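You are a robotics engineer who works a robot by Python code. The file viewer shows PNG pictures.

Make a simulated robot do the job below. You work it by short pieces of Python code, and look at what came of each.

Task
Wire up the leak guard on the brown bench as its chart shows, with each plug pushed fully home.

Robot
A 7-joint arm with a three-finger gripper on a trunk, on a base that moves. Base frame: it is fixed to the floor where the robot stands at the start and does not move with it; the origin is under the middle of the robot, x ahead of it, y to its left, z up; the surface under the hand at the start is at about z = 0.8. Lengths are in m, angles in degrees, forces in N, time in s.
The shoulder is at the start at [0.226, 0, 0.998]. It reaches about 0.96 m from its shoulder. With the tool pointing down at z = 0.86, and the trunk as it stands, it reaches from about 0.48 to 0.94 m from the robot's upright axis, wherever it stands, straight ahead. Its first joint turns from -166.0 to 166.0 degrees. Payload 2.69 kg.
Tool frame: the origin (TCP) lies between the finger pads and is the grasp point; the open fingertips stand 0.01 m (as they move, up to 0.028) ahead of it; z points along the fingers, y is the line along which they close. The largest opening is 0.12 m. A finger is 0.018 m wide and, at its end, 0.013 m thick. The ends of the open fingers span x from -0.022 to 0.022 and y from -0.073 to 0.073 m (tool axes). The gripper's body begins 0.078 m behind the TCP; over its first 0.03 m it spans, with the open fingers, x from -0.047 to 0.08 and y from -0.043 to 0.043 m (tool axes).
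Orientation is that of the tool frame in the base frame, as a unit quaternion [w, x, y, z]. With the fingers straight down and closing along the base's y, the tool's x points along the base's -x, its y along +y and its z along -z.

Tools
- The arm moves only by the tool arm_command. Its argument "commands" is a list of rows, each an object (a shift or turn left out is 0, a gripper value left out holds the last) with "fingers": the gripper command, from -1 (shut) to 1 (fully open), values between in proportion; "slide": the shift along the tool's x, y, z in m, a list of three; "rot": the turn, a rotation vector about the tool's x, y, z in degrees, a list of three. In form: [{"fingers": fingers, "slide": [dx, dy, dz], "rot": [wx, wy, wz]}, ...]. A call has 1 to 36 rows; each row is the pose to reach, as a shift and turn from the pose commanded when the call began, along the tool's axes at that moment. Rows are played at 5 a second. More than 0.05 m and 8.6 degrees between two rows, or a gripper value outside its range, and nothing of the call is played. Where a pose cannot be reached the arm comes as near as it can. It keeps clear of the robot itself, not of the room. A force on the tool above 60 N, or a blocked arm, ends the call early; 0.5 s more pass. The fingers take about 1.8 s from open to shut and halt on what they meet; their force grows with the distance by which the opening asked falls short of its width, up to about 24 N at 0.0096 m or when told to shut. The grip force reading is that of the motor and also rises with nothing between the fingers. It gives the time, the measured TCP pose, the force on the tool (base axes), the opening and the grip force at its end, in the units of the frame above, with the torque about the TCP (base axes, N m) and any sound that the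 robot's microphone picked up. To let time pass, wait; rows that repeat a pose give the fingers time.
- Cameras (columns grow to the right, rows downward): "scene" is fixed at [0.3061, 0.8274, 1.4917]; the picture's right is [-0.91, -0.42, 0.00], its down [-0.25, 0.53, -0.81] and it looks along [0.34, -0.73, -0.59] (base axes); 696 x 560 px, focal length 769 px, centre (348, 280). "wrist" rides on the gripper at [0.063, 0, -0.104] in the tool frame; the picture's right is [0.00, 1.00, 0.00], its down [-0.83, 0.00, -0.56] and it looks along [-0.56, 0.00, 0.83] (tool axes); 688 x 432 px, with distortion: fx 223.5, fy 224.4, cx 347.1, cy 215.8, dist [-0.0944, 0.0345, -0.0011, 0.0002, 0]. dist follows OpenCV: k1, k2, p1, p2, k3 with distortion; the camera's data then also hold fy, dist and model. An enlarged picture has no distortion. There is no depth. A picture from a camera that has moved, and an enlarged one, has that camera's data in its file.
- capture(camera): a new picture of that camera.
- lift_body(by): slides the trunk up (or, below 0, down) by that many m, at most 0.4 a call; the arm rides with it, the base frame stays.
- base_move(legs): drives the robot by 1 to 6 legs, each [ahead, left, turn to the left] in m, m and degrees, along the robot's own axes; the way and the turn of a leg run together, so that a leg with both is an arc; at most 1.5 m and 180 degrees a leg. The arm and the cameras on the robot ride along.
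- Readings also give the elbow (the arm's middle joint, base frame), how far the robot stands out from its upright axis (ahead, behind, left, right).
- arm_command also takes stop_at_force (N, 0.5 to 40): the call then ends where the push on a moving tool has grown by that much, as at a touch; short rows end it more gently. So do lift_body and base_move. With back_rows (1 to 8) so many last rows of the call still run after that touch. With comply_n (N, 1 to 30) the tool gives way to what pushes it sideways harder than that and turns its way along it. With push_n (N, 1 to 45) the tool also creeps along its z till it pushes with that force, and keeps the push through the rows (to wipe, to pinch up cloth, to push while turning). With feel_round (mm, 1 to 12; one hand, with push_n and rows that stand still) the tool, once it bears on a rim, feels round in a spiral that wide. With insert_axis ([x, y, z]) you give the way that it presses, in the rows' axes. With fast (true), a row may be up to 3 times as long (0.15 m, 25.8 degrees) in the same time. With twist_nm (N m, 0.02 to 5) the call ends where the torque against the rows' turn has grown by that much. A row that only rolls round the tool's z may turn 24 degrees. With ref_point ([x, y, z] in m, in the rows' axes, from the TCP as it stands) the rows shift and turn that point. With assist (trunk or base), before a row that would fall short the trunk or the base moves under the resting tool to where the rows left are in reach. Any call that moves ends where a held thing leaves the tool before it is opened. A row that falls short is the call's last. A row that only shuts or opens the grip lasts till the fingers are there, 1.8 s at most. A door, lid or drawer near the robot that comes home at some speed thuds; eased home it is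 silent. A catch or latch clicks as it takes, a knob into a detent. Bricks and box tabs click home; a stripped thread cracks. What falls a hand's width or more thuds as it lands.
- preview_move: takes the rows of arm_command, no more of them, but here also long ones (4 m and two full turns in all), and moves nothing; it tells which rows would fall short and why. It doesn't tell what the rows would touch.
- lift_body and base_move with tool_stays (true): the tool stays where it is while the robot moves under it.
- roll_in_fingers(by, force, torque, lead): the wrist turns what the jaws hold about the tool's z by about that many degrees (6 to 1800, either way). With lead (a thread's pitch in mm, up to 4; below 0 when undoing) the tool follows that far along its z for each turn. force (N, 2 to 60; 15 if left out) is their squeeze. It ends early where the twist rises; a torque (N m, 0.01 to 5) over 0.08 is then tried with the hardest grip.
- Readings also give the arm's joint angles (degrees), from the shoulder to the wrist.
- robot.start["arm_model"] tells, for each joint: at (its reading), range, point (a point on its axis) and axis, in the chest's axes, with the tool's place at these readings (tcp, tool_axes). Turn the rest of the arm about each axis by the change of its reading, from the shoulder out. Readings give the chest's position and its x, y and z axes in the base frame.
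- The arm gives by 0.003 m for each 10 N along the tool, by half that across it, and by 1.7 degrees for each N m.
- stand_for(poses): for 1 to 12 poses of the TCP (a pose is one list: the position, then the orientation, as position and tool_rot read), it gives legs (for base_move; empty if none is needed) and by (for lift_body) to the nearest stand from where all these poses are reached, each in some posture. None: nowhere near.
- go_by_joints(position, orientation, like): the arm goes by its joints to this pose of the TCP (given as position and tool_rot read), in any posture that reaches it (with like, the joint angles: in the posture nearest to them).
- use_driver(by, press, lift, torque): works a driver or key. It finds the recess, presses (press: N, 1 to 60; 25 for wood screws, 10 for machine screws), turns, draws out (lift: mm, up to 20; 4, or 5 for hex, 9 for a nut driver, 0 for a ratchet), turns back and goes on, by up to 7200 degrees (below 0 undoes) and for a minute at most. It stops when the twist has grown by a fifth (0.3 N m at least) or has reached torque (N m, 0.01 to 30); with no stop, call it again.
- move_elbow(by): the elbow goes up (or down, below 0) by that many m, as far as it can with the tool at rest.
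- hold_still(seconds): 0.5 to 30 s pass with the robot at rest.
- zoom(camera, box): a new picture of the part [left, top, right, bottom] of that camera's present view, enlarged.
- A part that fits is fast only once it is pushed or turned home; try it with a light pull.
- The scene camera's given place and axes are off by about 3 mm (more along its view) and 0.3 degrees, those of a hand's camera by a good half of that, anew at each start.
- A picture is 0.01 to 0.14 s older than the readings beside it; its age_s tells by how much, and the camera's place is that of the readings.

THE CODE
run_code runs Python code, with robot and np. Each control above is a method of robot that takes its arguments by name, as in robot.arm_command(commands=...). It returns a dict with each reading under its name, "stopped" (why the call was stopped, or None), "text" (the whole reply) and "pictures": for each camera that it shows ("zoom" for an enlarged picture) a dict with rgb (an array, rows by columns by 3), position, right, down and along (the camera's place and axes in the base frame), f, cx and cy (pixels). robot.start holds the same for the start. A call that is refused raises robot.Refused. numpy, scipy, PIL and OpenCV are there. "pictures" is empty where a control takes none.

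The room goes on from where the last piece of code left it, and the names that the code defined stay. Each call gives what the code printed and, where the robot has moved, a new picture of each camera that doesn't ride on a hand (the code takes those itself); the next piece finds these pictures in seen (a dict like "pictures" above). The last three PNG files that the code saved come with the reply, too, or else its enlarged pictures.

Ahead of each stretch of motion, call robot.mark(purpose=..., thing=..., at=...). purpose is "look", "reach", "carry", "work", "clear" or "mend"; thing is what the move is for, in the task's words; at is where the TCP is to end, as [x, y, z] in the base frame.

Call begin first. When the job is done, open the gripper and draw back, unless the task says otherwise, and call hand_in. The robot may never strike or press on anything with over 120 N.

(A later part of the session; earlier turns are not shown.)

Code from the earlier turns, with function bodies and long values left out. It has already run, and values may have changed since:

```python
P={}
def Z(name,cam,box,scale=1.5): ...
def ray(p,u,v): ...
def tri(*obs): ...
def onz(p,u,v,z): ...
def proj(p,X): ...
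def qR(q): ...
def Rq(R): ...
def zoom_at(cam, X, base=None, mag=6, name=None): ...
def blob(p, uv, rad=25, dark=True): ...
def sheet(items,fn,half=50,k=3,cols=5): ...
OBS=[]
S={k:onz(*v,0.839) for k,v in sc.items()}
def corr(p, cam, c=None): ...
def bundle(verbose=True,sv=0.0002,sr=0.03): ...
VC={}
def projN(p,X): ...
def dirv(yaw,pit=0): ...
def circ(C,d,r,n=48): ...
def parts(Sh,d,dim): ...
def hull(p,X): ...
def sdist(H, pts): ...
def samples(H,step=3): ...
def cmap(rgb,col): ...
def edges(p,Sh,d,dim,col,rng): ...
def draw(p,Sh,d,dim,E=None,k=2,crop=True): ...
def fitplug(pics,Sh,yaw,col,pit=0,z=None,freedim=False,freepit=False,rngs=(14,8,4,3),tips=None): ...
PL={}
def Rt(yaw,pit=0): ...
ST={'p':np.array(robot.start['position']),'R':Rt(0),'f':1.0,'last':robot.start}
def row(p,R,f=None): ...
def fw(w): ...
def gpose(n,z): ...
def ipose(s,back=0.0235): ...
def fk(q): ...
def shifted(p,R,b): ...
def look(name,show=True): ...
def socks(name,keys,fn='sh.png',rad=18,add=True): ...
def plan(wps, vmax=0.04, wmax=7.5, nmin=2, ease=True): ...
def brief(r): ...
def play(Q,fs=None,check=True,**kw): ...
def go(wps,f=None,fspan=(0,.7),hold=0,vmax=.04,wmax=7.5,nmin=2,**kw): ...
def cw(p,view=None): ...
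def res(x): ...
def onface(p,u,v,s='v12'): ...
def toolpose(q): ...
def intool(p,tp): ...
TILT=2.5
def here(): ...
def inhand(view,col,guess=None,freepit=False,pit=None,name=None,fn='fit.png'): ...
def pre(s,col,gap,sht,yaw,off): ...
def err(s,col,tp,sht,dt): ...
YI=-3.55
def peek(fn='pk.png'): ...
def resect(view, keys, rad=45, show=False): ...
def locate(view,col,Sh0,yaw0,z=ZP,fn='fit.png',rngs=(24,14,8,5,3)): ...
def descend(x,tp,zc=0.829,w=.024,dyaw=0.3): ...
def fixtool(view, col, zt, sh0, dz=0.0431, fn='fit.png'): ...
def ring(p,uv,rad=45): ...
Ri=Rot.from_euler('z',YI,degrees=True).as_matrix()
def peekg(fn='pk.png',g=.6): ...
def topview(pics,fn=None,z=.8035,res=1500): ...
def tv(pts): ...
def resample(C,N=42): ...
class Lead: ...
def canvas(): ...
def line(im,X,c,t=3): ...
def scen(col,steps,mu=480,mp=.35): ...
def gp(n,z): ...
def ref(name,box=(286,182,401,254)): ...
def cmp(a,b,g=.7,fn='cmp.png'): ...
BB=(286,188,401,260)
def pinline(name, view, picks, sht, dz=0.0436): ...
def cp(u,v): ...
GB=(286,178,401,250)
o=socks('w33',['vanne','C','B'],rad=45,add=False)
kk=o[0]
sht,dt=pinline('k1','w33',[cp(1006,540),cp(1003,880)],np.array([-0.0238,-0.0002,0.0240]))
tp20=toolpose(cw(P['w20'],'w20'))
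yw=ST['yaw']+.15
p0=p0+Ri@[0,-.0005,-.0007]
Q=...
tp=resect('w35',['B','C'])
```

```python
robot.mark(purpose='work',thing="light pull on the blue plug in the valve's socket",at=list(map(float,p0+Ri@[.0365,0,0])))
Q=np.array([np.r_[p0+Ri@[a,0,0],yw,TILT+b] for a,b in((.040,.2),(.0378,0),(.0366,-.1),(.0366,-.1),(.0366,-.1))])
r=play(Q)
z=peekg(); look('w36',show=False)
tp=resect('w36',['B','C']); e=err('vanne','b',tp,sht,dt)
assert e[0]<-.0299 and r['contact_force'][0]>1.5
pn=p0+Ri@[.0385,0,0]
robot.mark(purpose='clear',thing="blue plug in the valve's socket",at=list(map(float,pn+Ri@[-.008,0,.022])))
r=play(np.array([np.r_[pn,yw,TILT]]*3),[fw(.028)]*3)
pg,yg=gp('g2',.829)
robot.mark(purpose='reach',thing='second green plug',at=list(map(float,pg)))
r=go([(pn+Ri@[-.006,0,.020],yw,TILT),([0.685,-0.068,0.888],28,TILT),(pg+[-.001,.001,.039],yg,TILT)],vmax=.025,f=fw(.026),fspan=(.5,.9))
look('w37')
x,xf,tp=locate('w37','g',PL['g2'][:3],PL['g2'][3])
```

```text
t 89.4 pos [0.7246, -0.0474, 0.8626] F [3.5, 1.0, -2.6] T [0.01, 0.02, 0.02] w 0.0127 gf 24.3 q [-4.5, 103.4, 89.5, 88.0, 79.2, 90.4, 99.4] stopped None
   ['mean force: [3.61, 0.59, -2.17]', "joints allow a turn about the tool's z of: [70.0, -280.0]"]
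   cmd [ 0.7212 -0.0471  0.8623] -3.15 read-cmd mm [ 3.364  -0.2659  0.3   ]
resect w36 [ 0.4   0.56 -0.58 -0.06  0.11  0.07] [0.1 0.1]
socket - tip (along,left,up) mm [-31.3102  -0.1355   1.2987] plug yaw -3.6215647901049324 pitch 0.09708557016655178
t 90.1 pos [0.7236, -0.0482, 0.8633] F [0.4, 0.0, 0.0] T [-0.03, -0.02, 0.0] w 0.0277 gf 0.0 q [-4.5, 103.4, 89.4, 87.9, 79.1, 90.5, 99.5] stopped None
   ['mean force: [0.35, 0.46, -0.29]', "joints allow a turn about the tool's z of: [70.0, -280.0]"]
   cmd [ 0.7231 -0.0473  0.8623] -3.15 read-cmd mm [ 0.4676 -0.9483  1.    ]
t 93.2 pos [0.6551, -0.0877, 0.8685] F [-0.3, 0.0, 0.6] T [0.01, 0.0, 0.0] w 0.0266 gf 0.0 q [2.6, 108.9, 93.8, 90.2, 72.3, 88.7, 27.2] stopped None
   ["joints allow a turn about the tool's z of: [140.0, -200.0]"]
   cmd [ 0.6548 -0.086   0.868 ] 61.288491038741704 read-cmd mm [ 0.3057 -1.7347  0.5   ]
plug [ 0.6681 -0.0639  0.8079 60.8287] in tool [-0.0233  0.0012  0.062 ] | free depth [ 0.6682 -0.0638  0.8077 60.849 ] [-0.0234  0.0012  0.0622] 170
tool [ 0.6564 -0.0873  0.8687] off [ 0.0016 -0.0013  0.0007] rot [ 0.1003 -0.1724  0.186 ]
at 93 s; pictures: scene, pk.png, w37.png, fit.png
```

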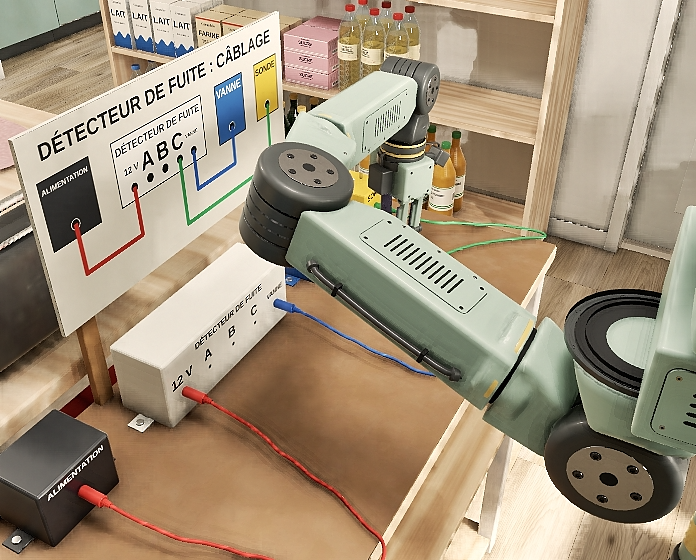

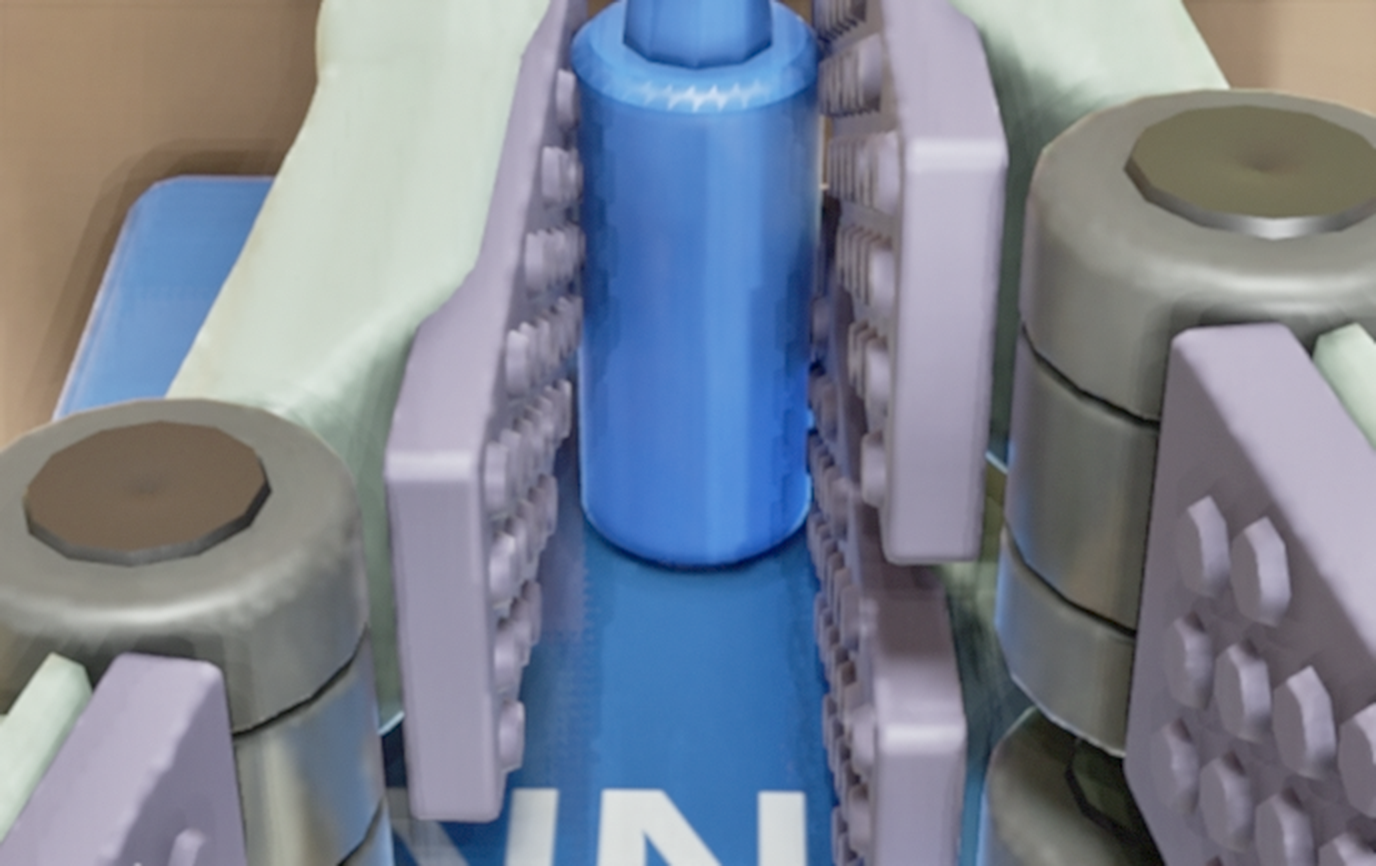

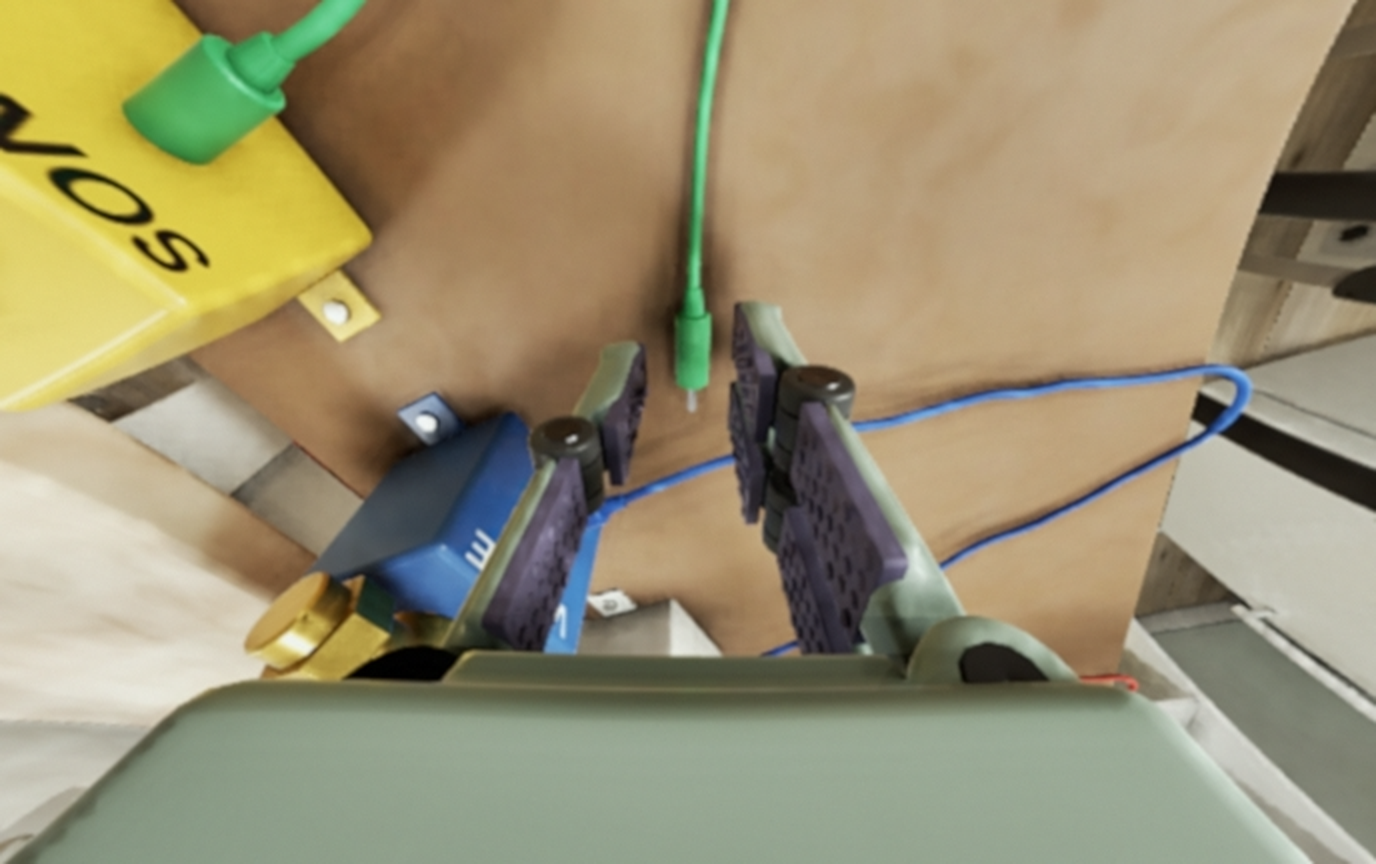

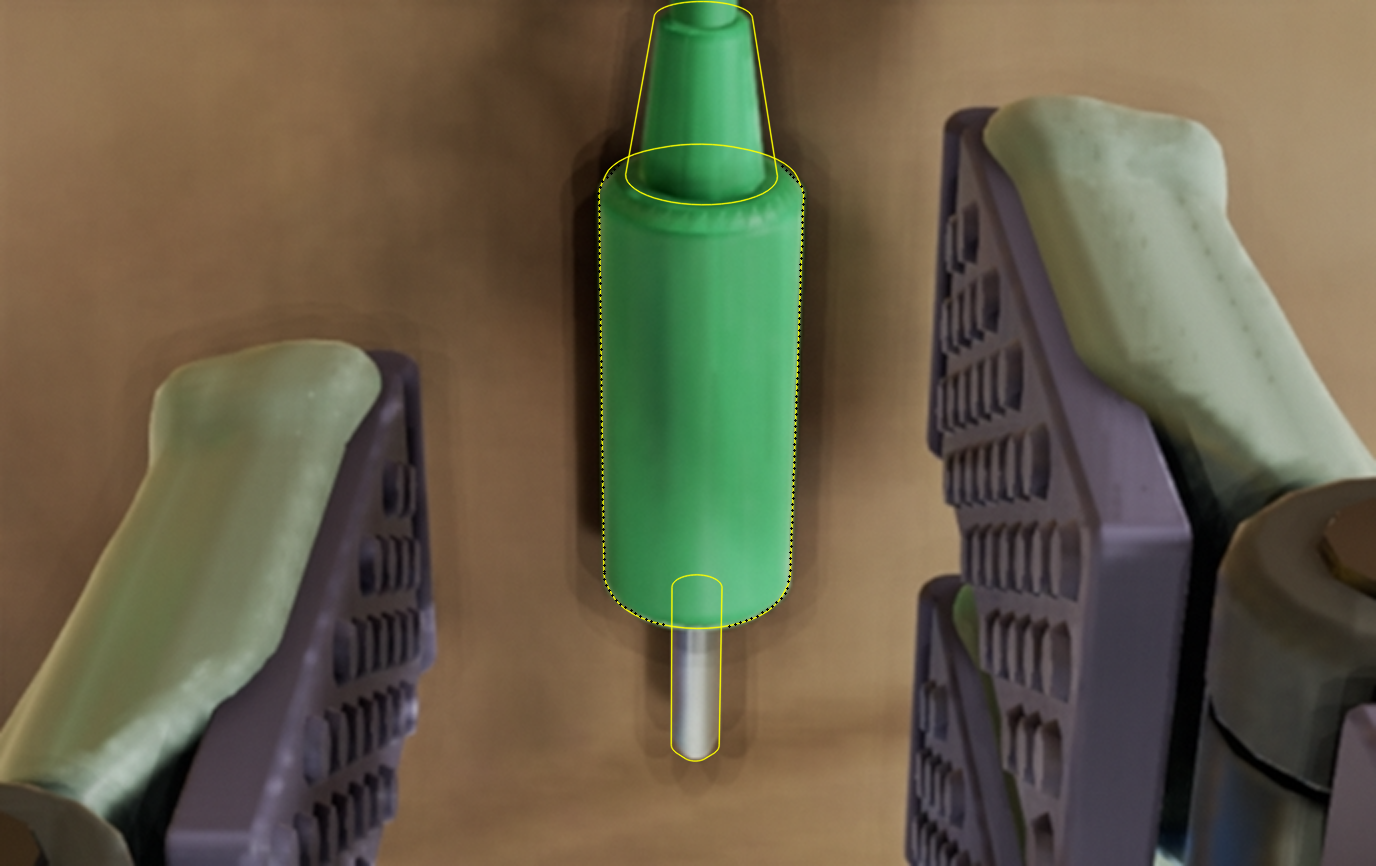

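```python
p=dict(cw(P['w37'],'w37'),scale=2)
print([onz(p,730,462,z) for z in(.825,.835)],[onz(p,660,485,z) for z in(.835,.84)],onz(p,860,427,.815))
r=descend(x,tp,zc=.8294,dyaw=0.0)
look('w38',show=False)
x,xf,tp=locate('w38','g',x[:3],x[3])
```

```text
[array([ 0.6676, -0.0319,  0.825 ]), array([ 0.6645, -0.0398,  0.835 ])] [array([ 0.6948, -0.0424,  0.835 ]), array([ 0.6921, -0.0463,  0.84  ])] [ 0.6133 -0.0148  0.815 ]
z by camera 0.8301982770814764
t 95.4 pos [0.6555, -0.0857, 0.8308] F [0.0, -0.6, 0.6] T [0.01, -0.03, 0.02] w 0.0238 gf 0.1 q [2.3, 106.2, 96.2, 91.9, 74.8, 85.7, 26.5] stopped None
   ["joints allow a turn about the tool's z of: [140.0, -200.0]"]
   cmd [ 0.6544 -0.0843  0.8294] 60.82865831635431 read-cmd mm [ 1.1199 -1.4483  1.4   ]
plug [ 0.6694 -0.0629  0.8079 60.7621] in tool [-0.0254 -0.0002  0.0271] | free depth [ 0.6689 -0.0639  0.8095 60.7671] [-0.0244 -0.0002  0.0254] 198
tool [ 0.6564 -0.086   0.8339] off [ 0.002  -0.0018  0.0045] rot [-0.1152  0.0921 -0.1014]
at 95 s; pictures: scene, fit.png
```

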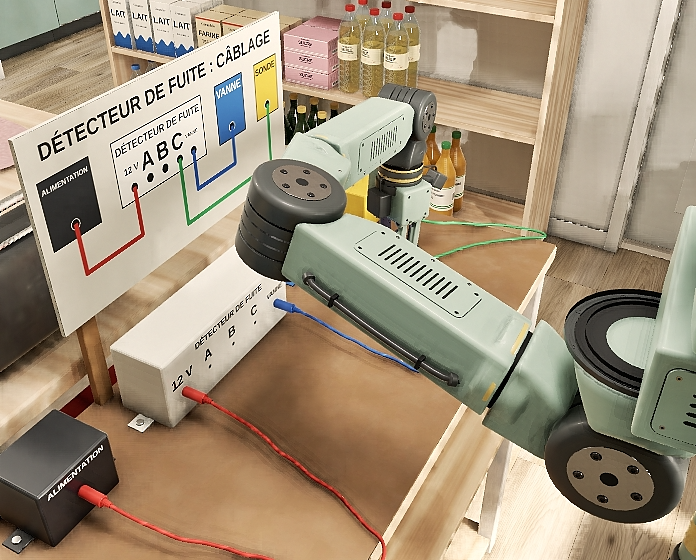

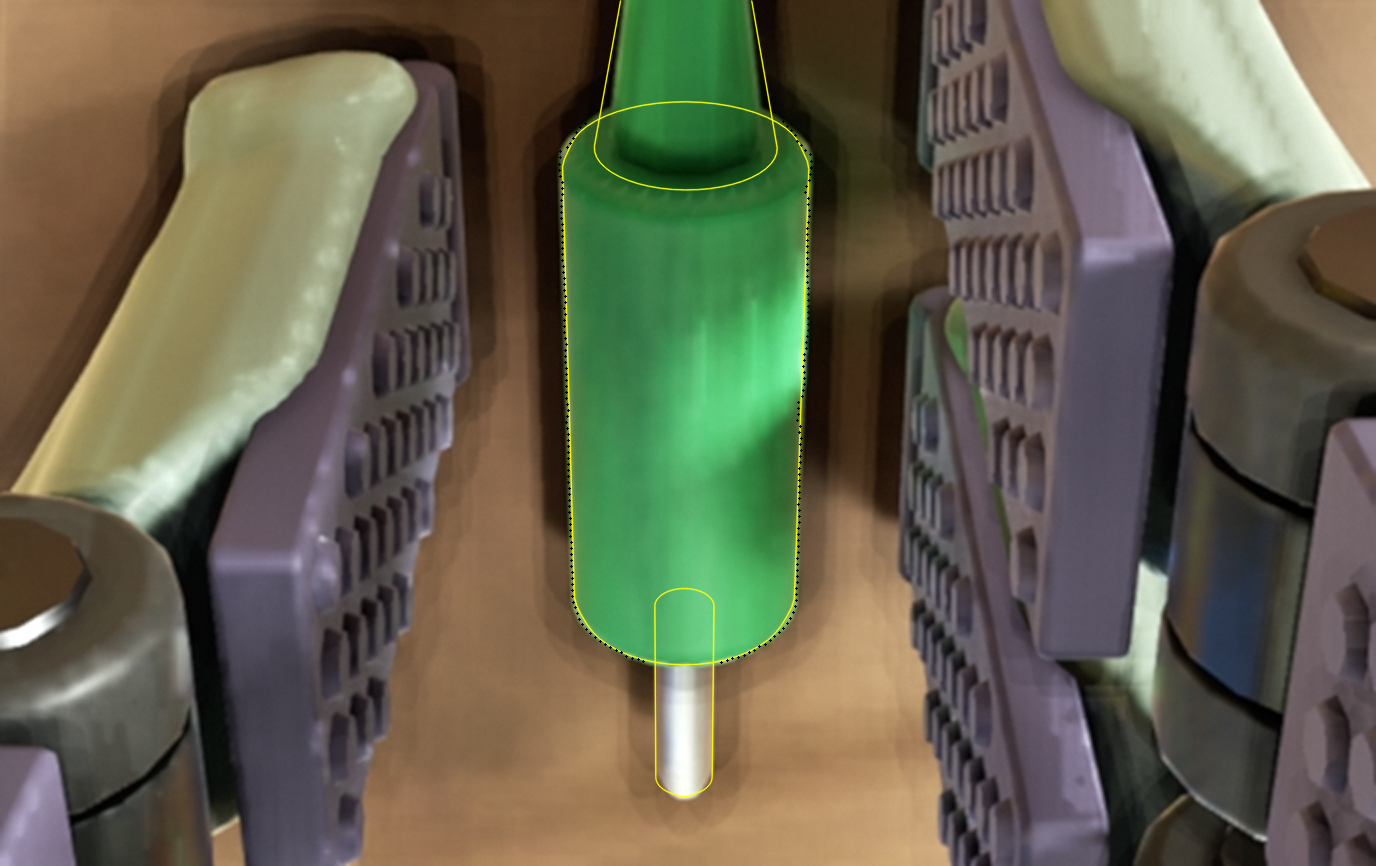

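```python
q=here(); q[:3]+=ST['R']@[-.0004,0,0]+[0,0,-.0008]
r=play(np.array([q,q]),[fw(.02),-1],check=False)
look('w39',show=False)
assert abs(r['gripper_width']-.0128)<.001
x1,_=inhand('w39','g',fn='fit.png')
sht,dt,gy=fixtool('w39','g',.0245,[-.024,0],fn='fit0.png')
ref('k0',GB)
yw=YI
t=pre('C','g',.0065,sht,yw,np.array([.0012,-.0012,.0026])); t[2]=.8629; print(t,yw)
robot.mark(purpose='carry',thing="second green plug to the detector's socket C",at=list(map(float,t)))
p0=ST['p'].copy()
r=go([(p0+[-.002,-.005,.030],60,TILT),([.658,-.066,.905],55,TILT),([.678,.07,.917],26,TILT),([.700,.149,.888],1,TILT),(t-dirv(YI)*.007+[0,0,.003],yw,TILT),(t,yw,TILT)],vmax=.025)
look('w40')
ref('k1',GB); cmp('k0','k1')
o=socks('w40',['C','A','B'],rad=45,add=False)
```

```text
t 96.1 pos [0.6554, -0.0863, 0.8287] F [-0.5, -0.2, 0.0] T [0.02, 0.0, -0.01] w 0.0127 gf 23.1 q [2.3, 106.1, 96.3, 91.9, 74.9, 85.6, 26.5] stopped None
   ["joints allow a turn about the tool's z of: [140.0, -200.0]"]
   cmd [ 0.6546 -0.0839  0.8286] 60.82865831635431 read-cmd mm [ 0.8251 -2.3973  0.0826]
plug [ 0.6683 -0.0634  0.8081 60.809   0.0002] in tool [-0.0248 -0.0001  0.0248] dir [-0.9991 -0.003   0.0416] 126
in tool [-0.0245 -0.0001  0.0245] [-0.999  -0.0017  0.0436] yaw in grip -0.09971898751382052 124
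[0.7128 0.1539 0.8629] -3.55
t 99.8 pos [0.7121, 0.1528, 0.8642] F [0.1, 0.6, 0.1] T [-0.02, 0.0, 0.01] w 0.0127 gf 23.9 q [-36.7, 99.7, 81.3, 113.2, 79.9, 93.1, 106.0] stopped None
   ["joints allow a turn about the tool's z of: [60.0, -280.0]"]
   cmd [0.7128 0.1539 0.8629] -3.55 read-cmd mm [-0.7254 -1.0505  1.3   ]
C [0.7 0.6] A [-0.2  0.9] B [-25.1  14.6]
at 100 s; pictures: scene, w40.png, cmp.png, sh.png
```

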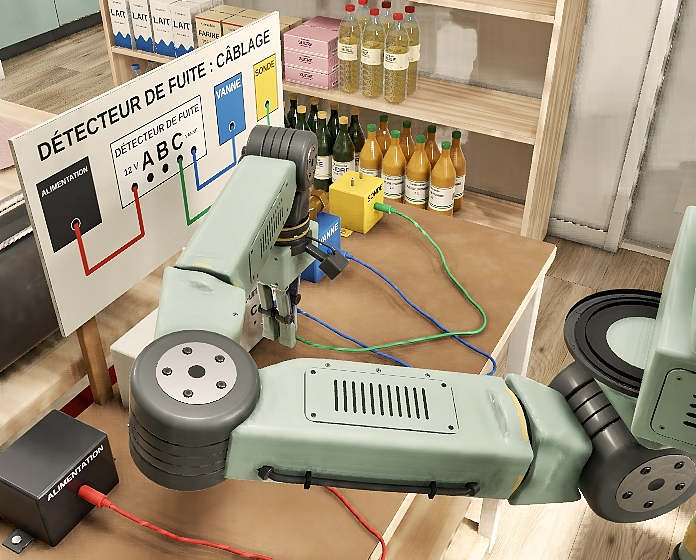

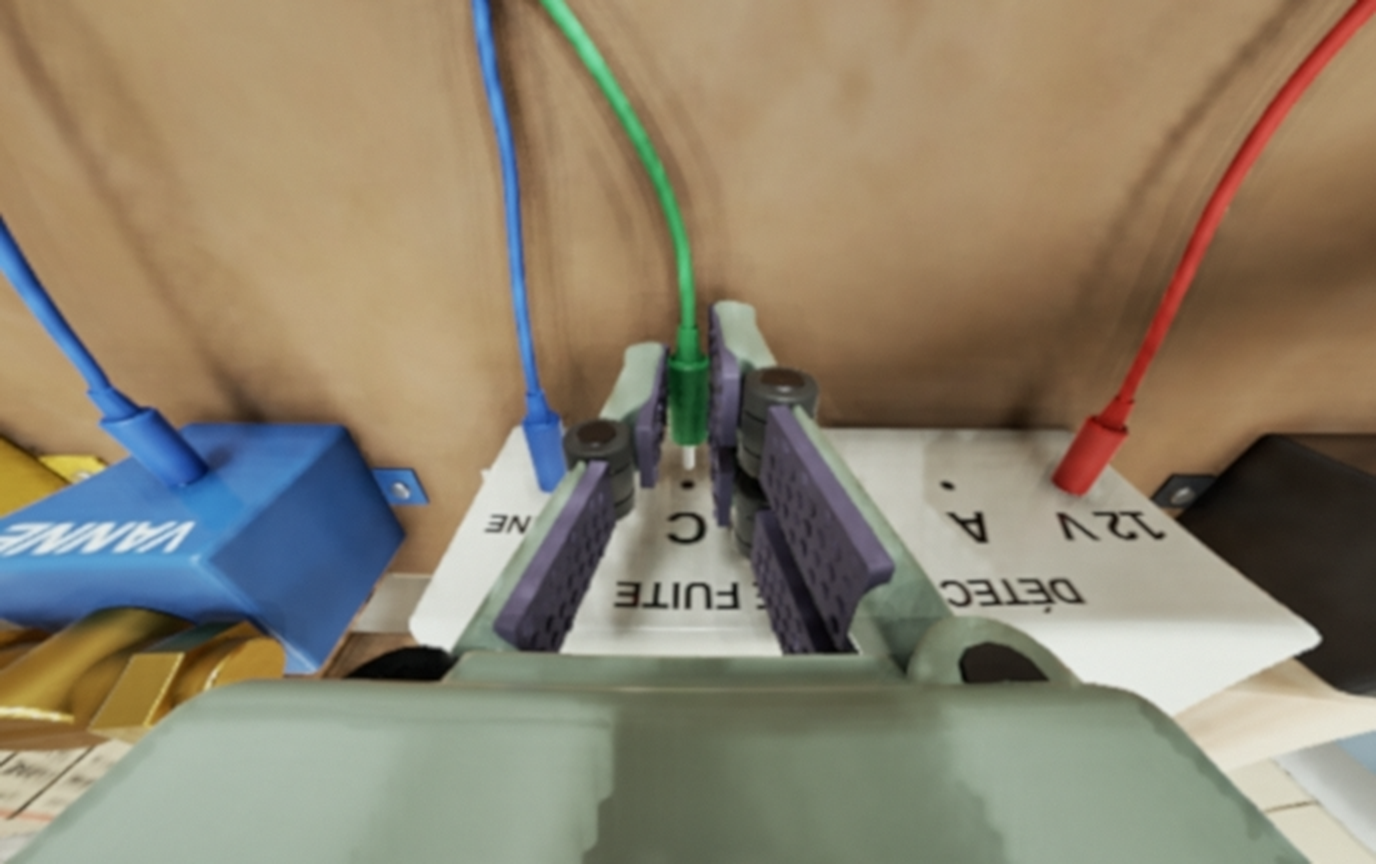

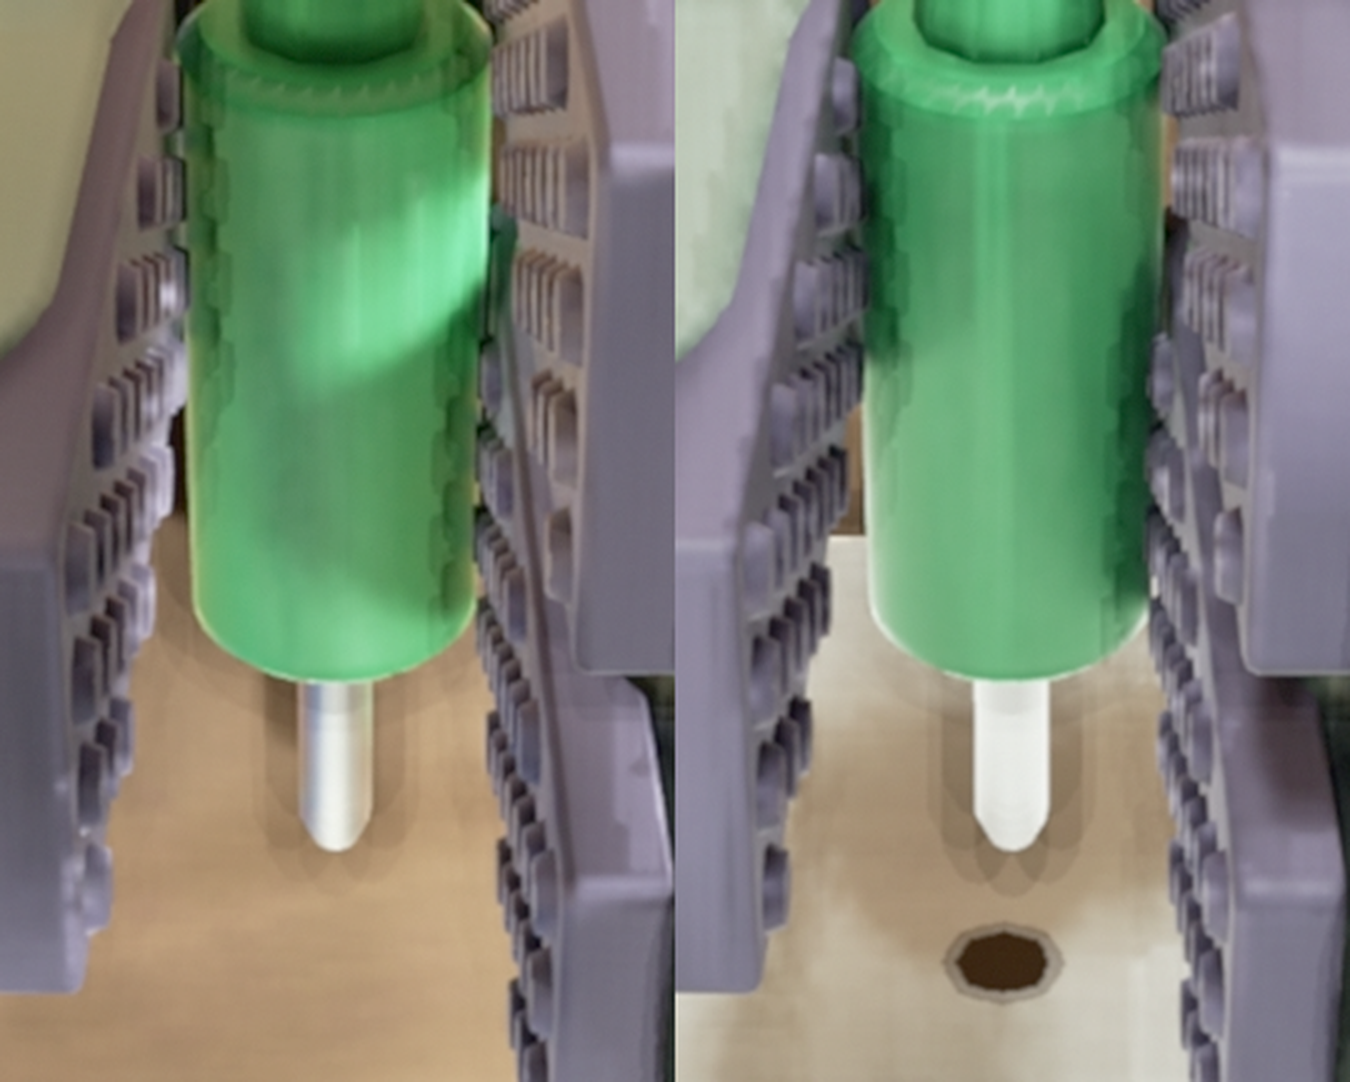

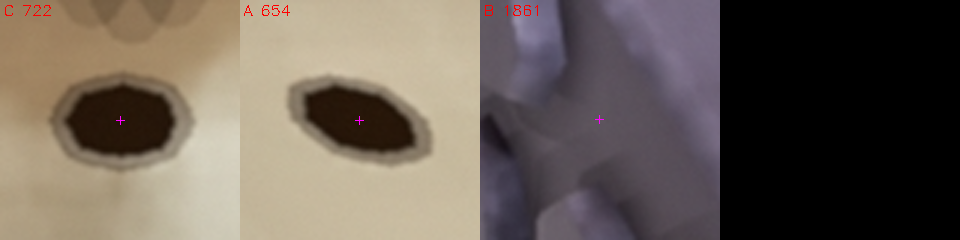

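```python
OBS.extend(o[:2]); bundle(0,sv=0.0007,sr=0.04); print(VC['w40']*1000)
tp=toolpose(cw(P['w40'],'w40')); print(tp[0]-ST['p'])
sht,dt=pinline('k1','w40',[cp(1011.5,692),cp(1011.5,808)],np.array([-0.0245,0,0.0245]))
e=err('C','g',tp,sht,dt)
Z('chart','scene',[100,85,230,230],1.5)
```

```text
[-0.0595 -0.0924 -0.1321  0.0127 -0.0043 -0.0641]
[-0.0006 -0.0005  0.0027]
[-0.0245 -0.      0.0245] [-0.999  -0.      0.0436]
socket - tip (along,left,up) mm [ 8.3521 -0.4328  0.0217] plug yaw -3.57764609489901 pitch 0.004676826048570641
chart (560, 696, 3) 2971.1 1054.8 753.1
at 100 s; pictures: chart.png
```

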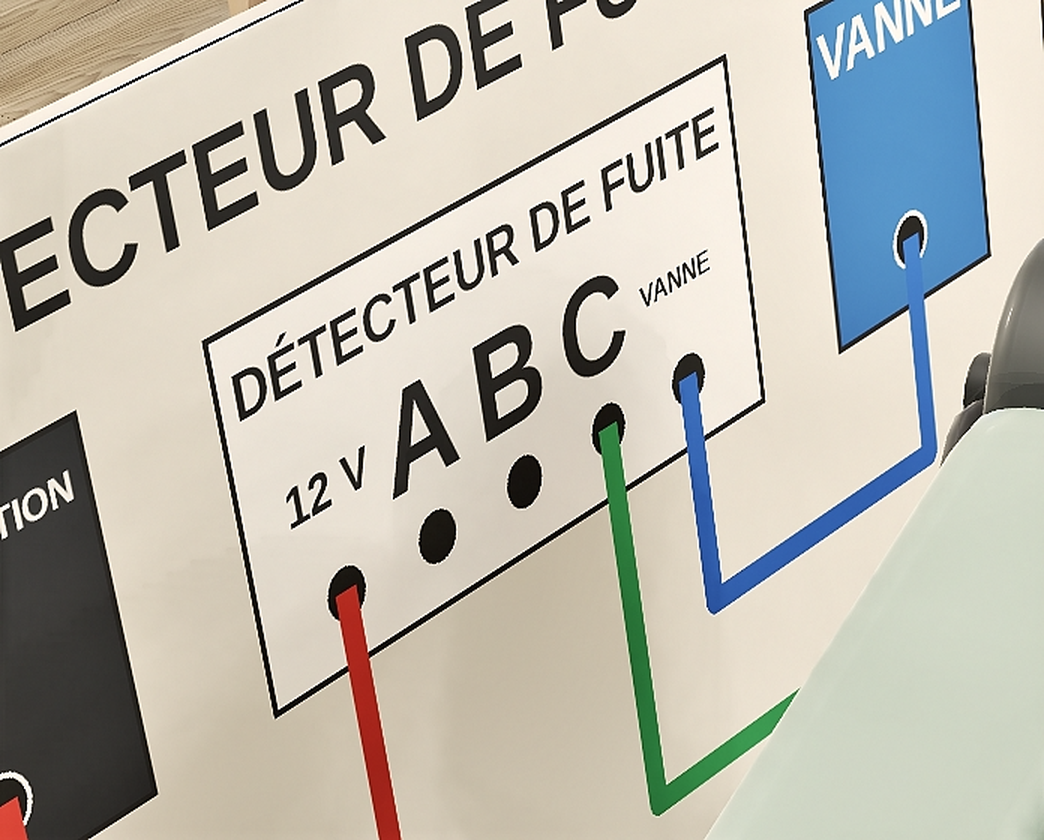

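```python
robot.mark(purpose='work',thing='push the green plug into socket C',at=list(map(float,ST['p']+Ri@[.0224,-.0004,-.0003])))
p0=ST['p']+Ri@[0,-.0004,-.0003]; yw=ST['yaw']
Q=np.array([np.r_[p0+Ri@[a,0,0],yw,TILT] for a in(.002,.0045,.0068,.0085,.010,.0112,.0124)])
r=play(Q,stop_at_force=6)
ref('k2',GB); cmp('k1','k2'); look('w41',show=False)
tp=resect('w41',['A']); e=err('C','g',tp,sht,dt)
```

```text
t 101.5 pos [0.7256, 0.1527, 0.8618] F [-2.3, 1.3, 0.0] T [0.04, 0.03, 0.06] w 0.0127 gf 23.2 q [-35.7, 99.6, 81.9, 110.6, 80.4, 93.2, 107.5] stopped None
   ["joints allow a turn about the tool's z of: [60.0, -280.0]"]
   cmd [0.7252 0.1527 0.8626] -3.55 read-cmd mm [ 0.4232  0.0165 -0.8   ]
resect w41 [-0.35 -0.06  0.21  0.01 -0.05 -0.  ] [-0.1 -0. ]
socket - tip (along,left,up) mm [-4.4399 -0.095   1.3173] plug yaw -3.4993926158296778 pitch -0.12600569538290296
at 102 s; pictures: scene, cmp.png
```

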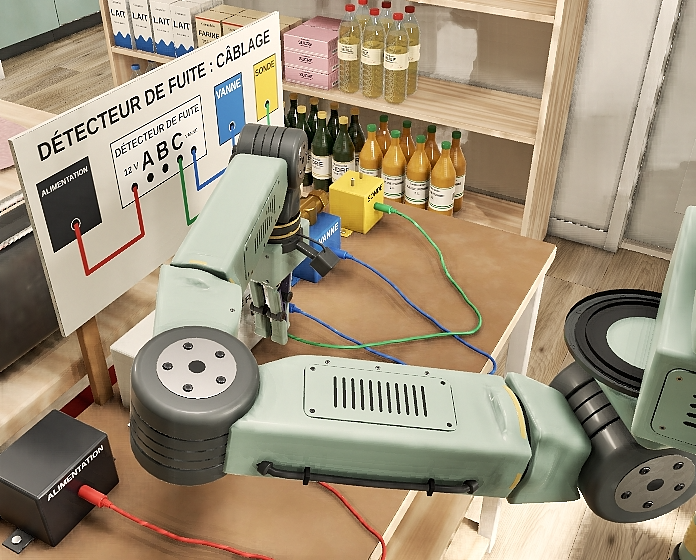

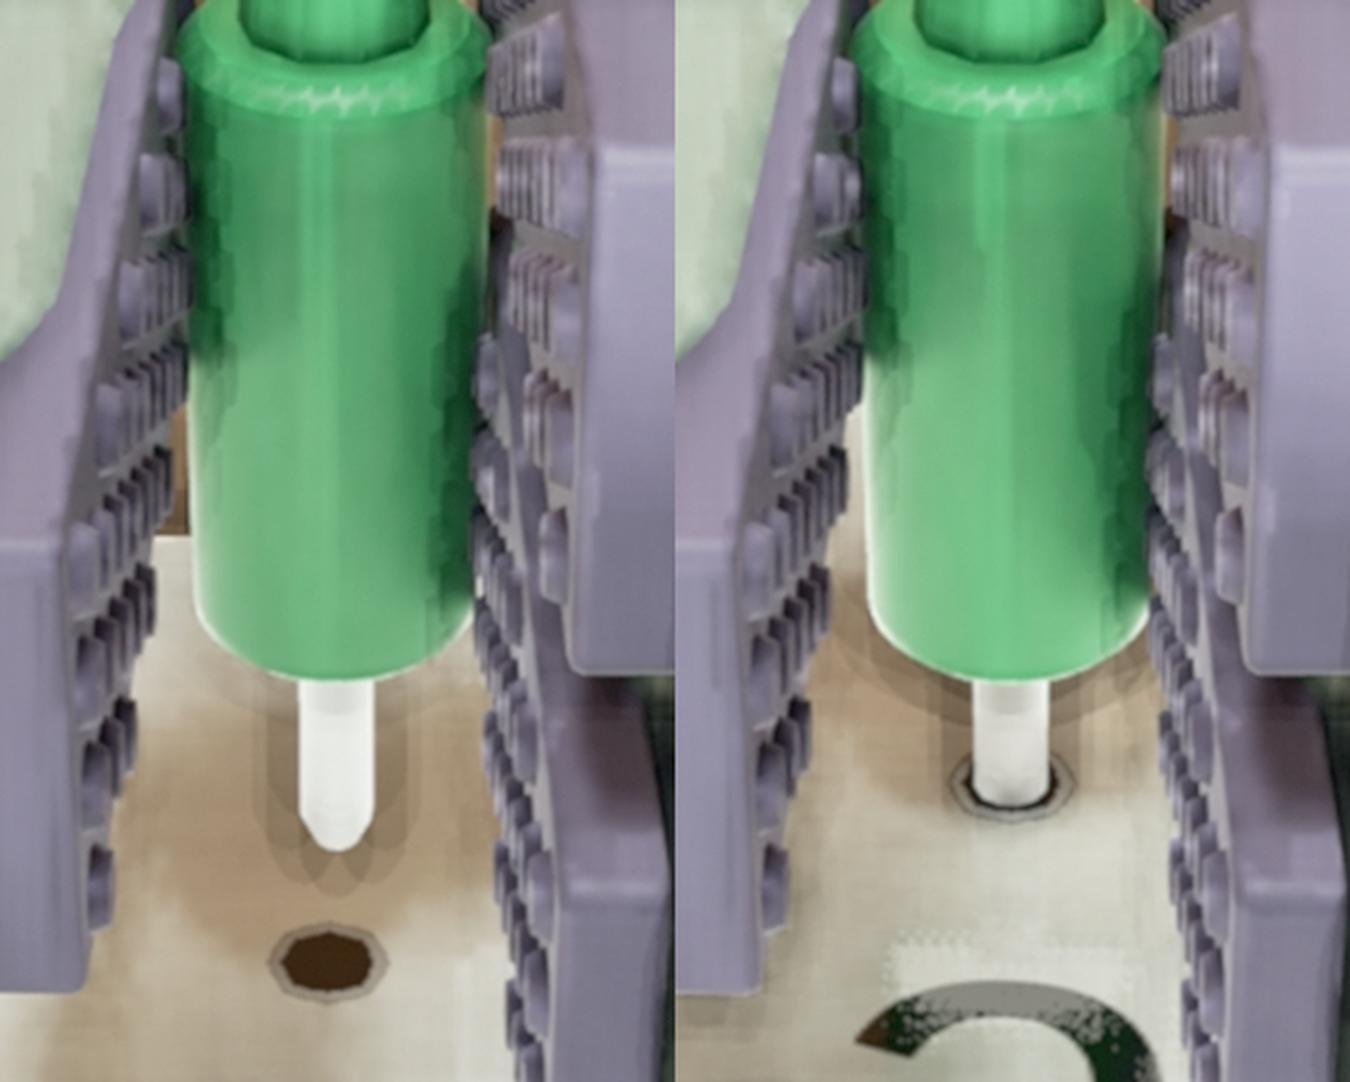

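```python
p0=p0+Ri@[0,.0002,0]
Q=np.array([np.r_[p0+Ri@[a,0,0],yw,TILT+b] for a,b in((.015,0),(.0175,0),(.020,0),(.0222,.1),(.024,.2),(.0257,.3),(.0272,.4),(.0284,.5),(.0284,.5),(.0284,.5))])
r=play(Q,stop_at_force=20)
z=peekg(); look('w42',show=False)
tp=resect('w42',['A']); e=err('C','g',tp,sht,dt)
```

```text
t 103.7 pos [0.7347, 0.1505, 0.8624] F [-16.4, 2.0, -1.6] T [0.06, 0.3, 0.06] w 0.0127 gf 24.1 q [-34.6, 99.6, 82.5, 107.8, 80.2, 93.7, 109.4] stopped None
   ['mean force: [-16.31, 2.72, -1.54]', "joints allow a turn about the tool's z of: [60.0, -290.0]", 'heard: snap']
   cmd [0.7412 0.1519 0.8626] -3.55 read-cmd mm [-6.4585 -1.3924 -0.2   ]
resect w42 [-0.57 -0.62  0.33  0.06 -0.08 -0.04] [-0.1 -0.1]
socket - tip (along,left,up) mm [-15.0487  -0.1002   1.4401] plug yaw -3.655348656521862 pitch -0.611484678313373
at 104 s; pictures: scene, pk.png
```

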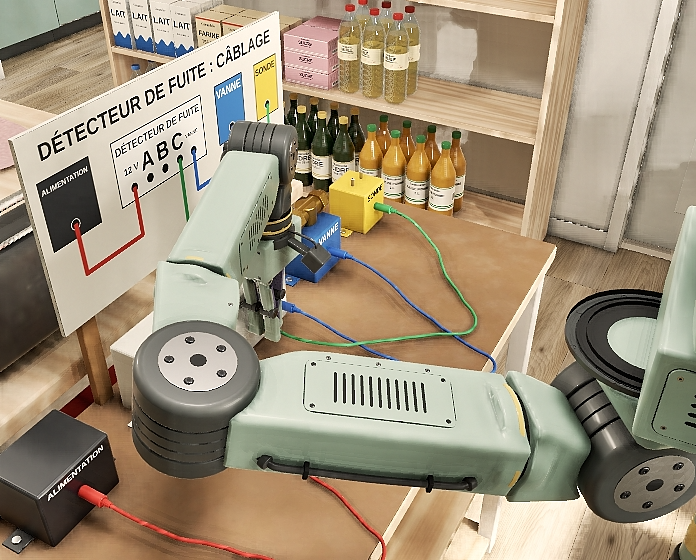

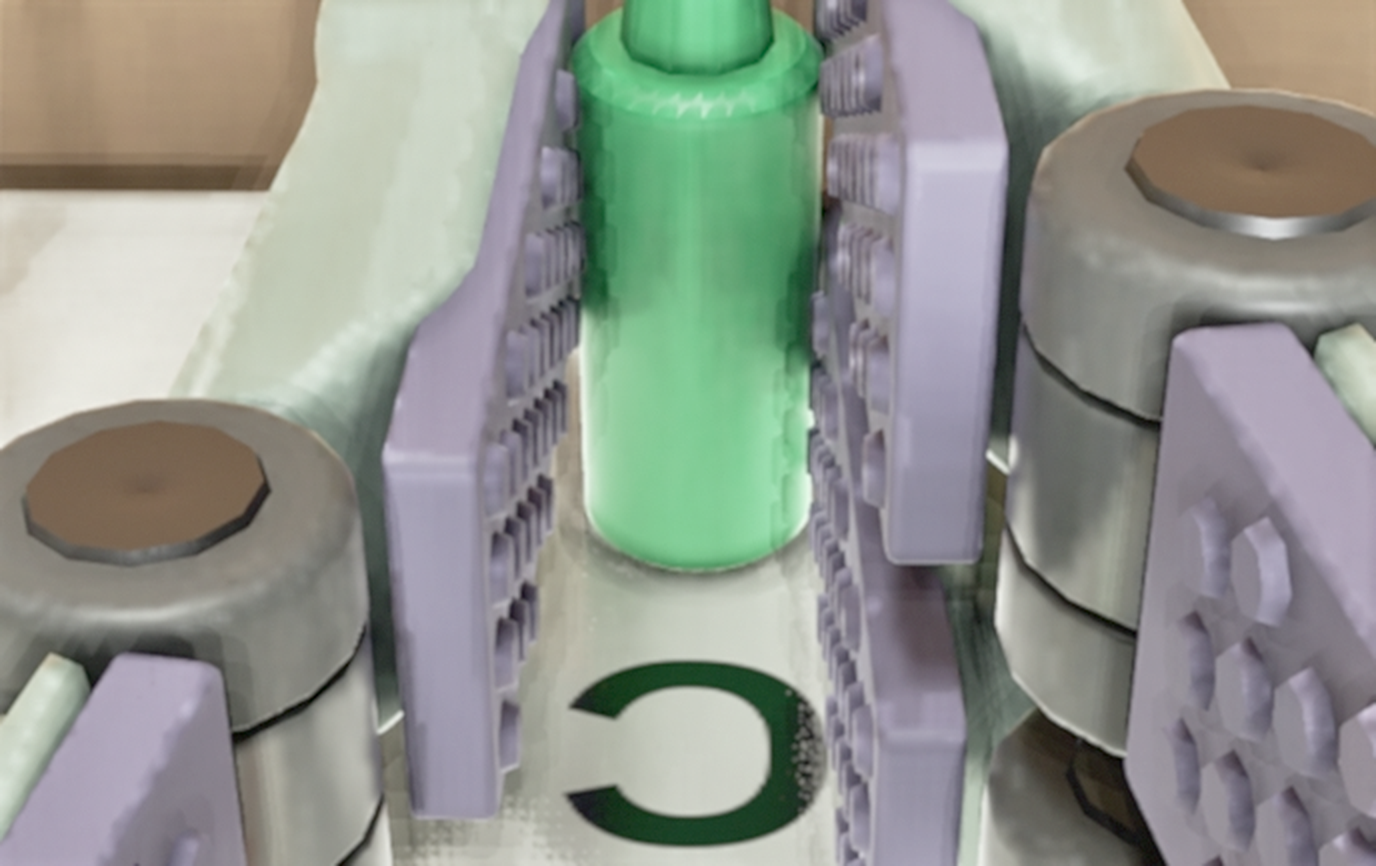

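```python
robot.mark(purpose='work',thing='light pull on the green plug in socket C',at=list(map(float,p0+Ri@[.0205,0,0])))
Q=np.array([np.r_[p0+Ri@[a,0,0],yw,TILT+b] for a,b in((.0245,.2),(.022,0),(.0205,-.1),(.0205,-.1),(.0205,-.1))])
r=play(Q)
z=peekg(); look('w43',show=False)
tp=resect('w43',['A']); e=err('C','g',tp,sht,dt)
assert e[0]<-.0139 and r['contact_force'][0]>1.5
pn=p0+Ri@[.022,0,0]
robot.mark(purpose='clear',thing='wired leak guard',at=[0.60,0.13,1.02])
r=play(np.array([np.r_[pn,yw,TILT]]*3),[fw(.028)]*3)
r=go([(pn+Ri@[-.006,0,.022],yw,TILT),([0.68,0.145,0.95],yw,1.5),([0.60,0.13,1.02],yw,0)],vmax=.035,f=1.0,fspan=(.35,1))
look('w44')
```

```text
t 104.8 pos [0.7345, 0.1506, 0.8621] F [3.1, 0.9, -2.7] T [0.0, 0.03, 0.0] w 0.0127 gf 23.8 q [-35.0, 99.7, 82.3, 108.6, 80.6, 93.3, 108.9] stopped None
   ['mean force: [2.28, 0.73, -2.27]', "joints allow a turn about the tool's z of: [60.0, -290.0]"]
   cmd [0.7333 0.1524 0.8626] -3.55 read-cmd mm [ 1.2263 -1.7815 -0.5   ]
resect w43 [-0.13  1.37  0.07 -0.08 -0.02  0.05] [-0.   0.1]
socket - tip (along,left,up) mm [-15.0219  -0.0746   1.2054] plug yaw -3.4594346158150016 pitch -0.14755939645469346
t 105.5 pos [0.7356, 0.1519, 0.8647] F [-0.5, -0.4, -0.8] T [0.01, 0.02, -0.04] w 0.0279 gf 0.1 q [-35.0, 99.7, 82.2, 108.5, 80.6, 93.4, 108.9] stopped None
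   ['mean force: [-0.11, -0.13, 0.15]', "joints allow a turn about the tool's z of: [60.0, -290.0]"]
   cmd [0.7348 0.1523 0.8626] -3.55 read-cmd mm [ 0.8292 -0.3887  2.1   ]
t 107.5 pos [0.6011, 0.1296, 1.0207] F [-0.6, -0.6, 0.8] T [-0.04, -0.04, 0.05] w 0.1196 gf 0.0 q [-35.4, 113.6, 61.9, 115.2, 56.2, 102.7, 93.8] stopped None
   ["joints allow a turn about the tool's z of: [80.0, -270.0]"]
   cmd [0.6  0.13 1.02] -3.55 read-cmd mm [ 1.1 -0.4  0.7]
at 107 s; pictures: scene, pk.png, w44.png
```

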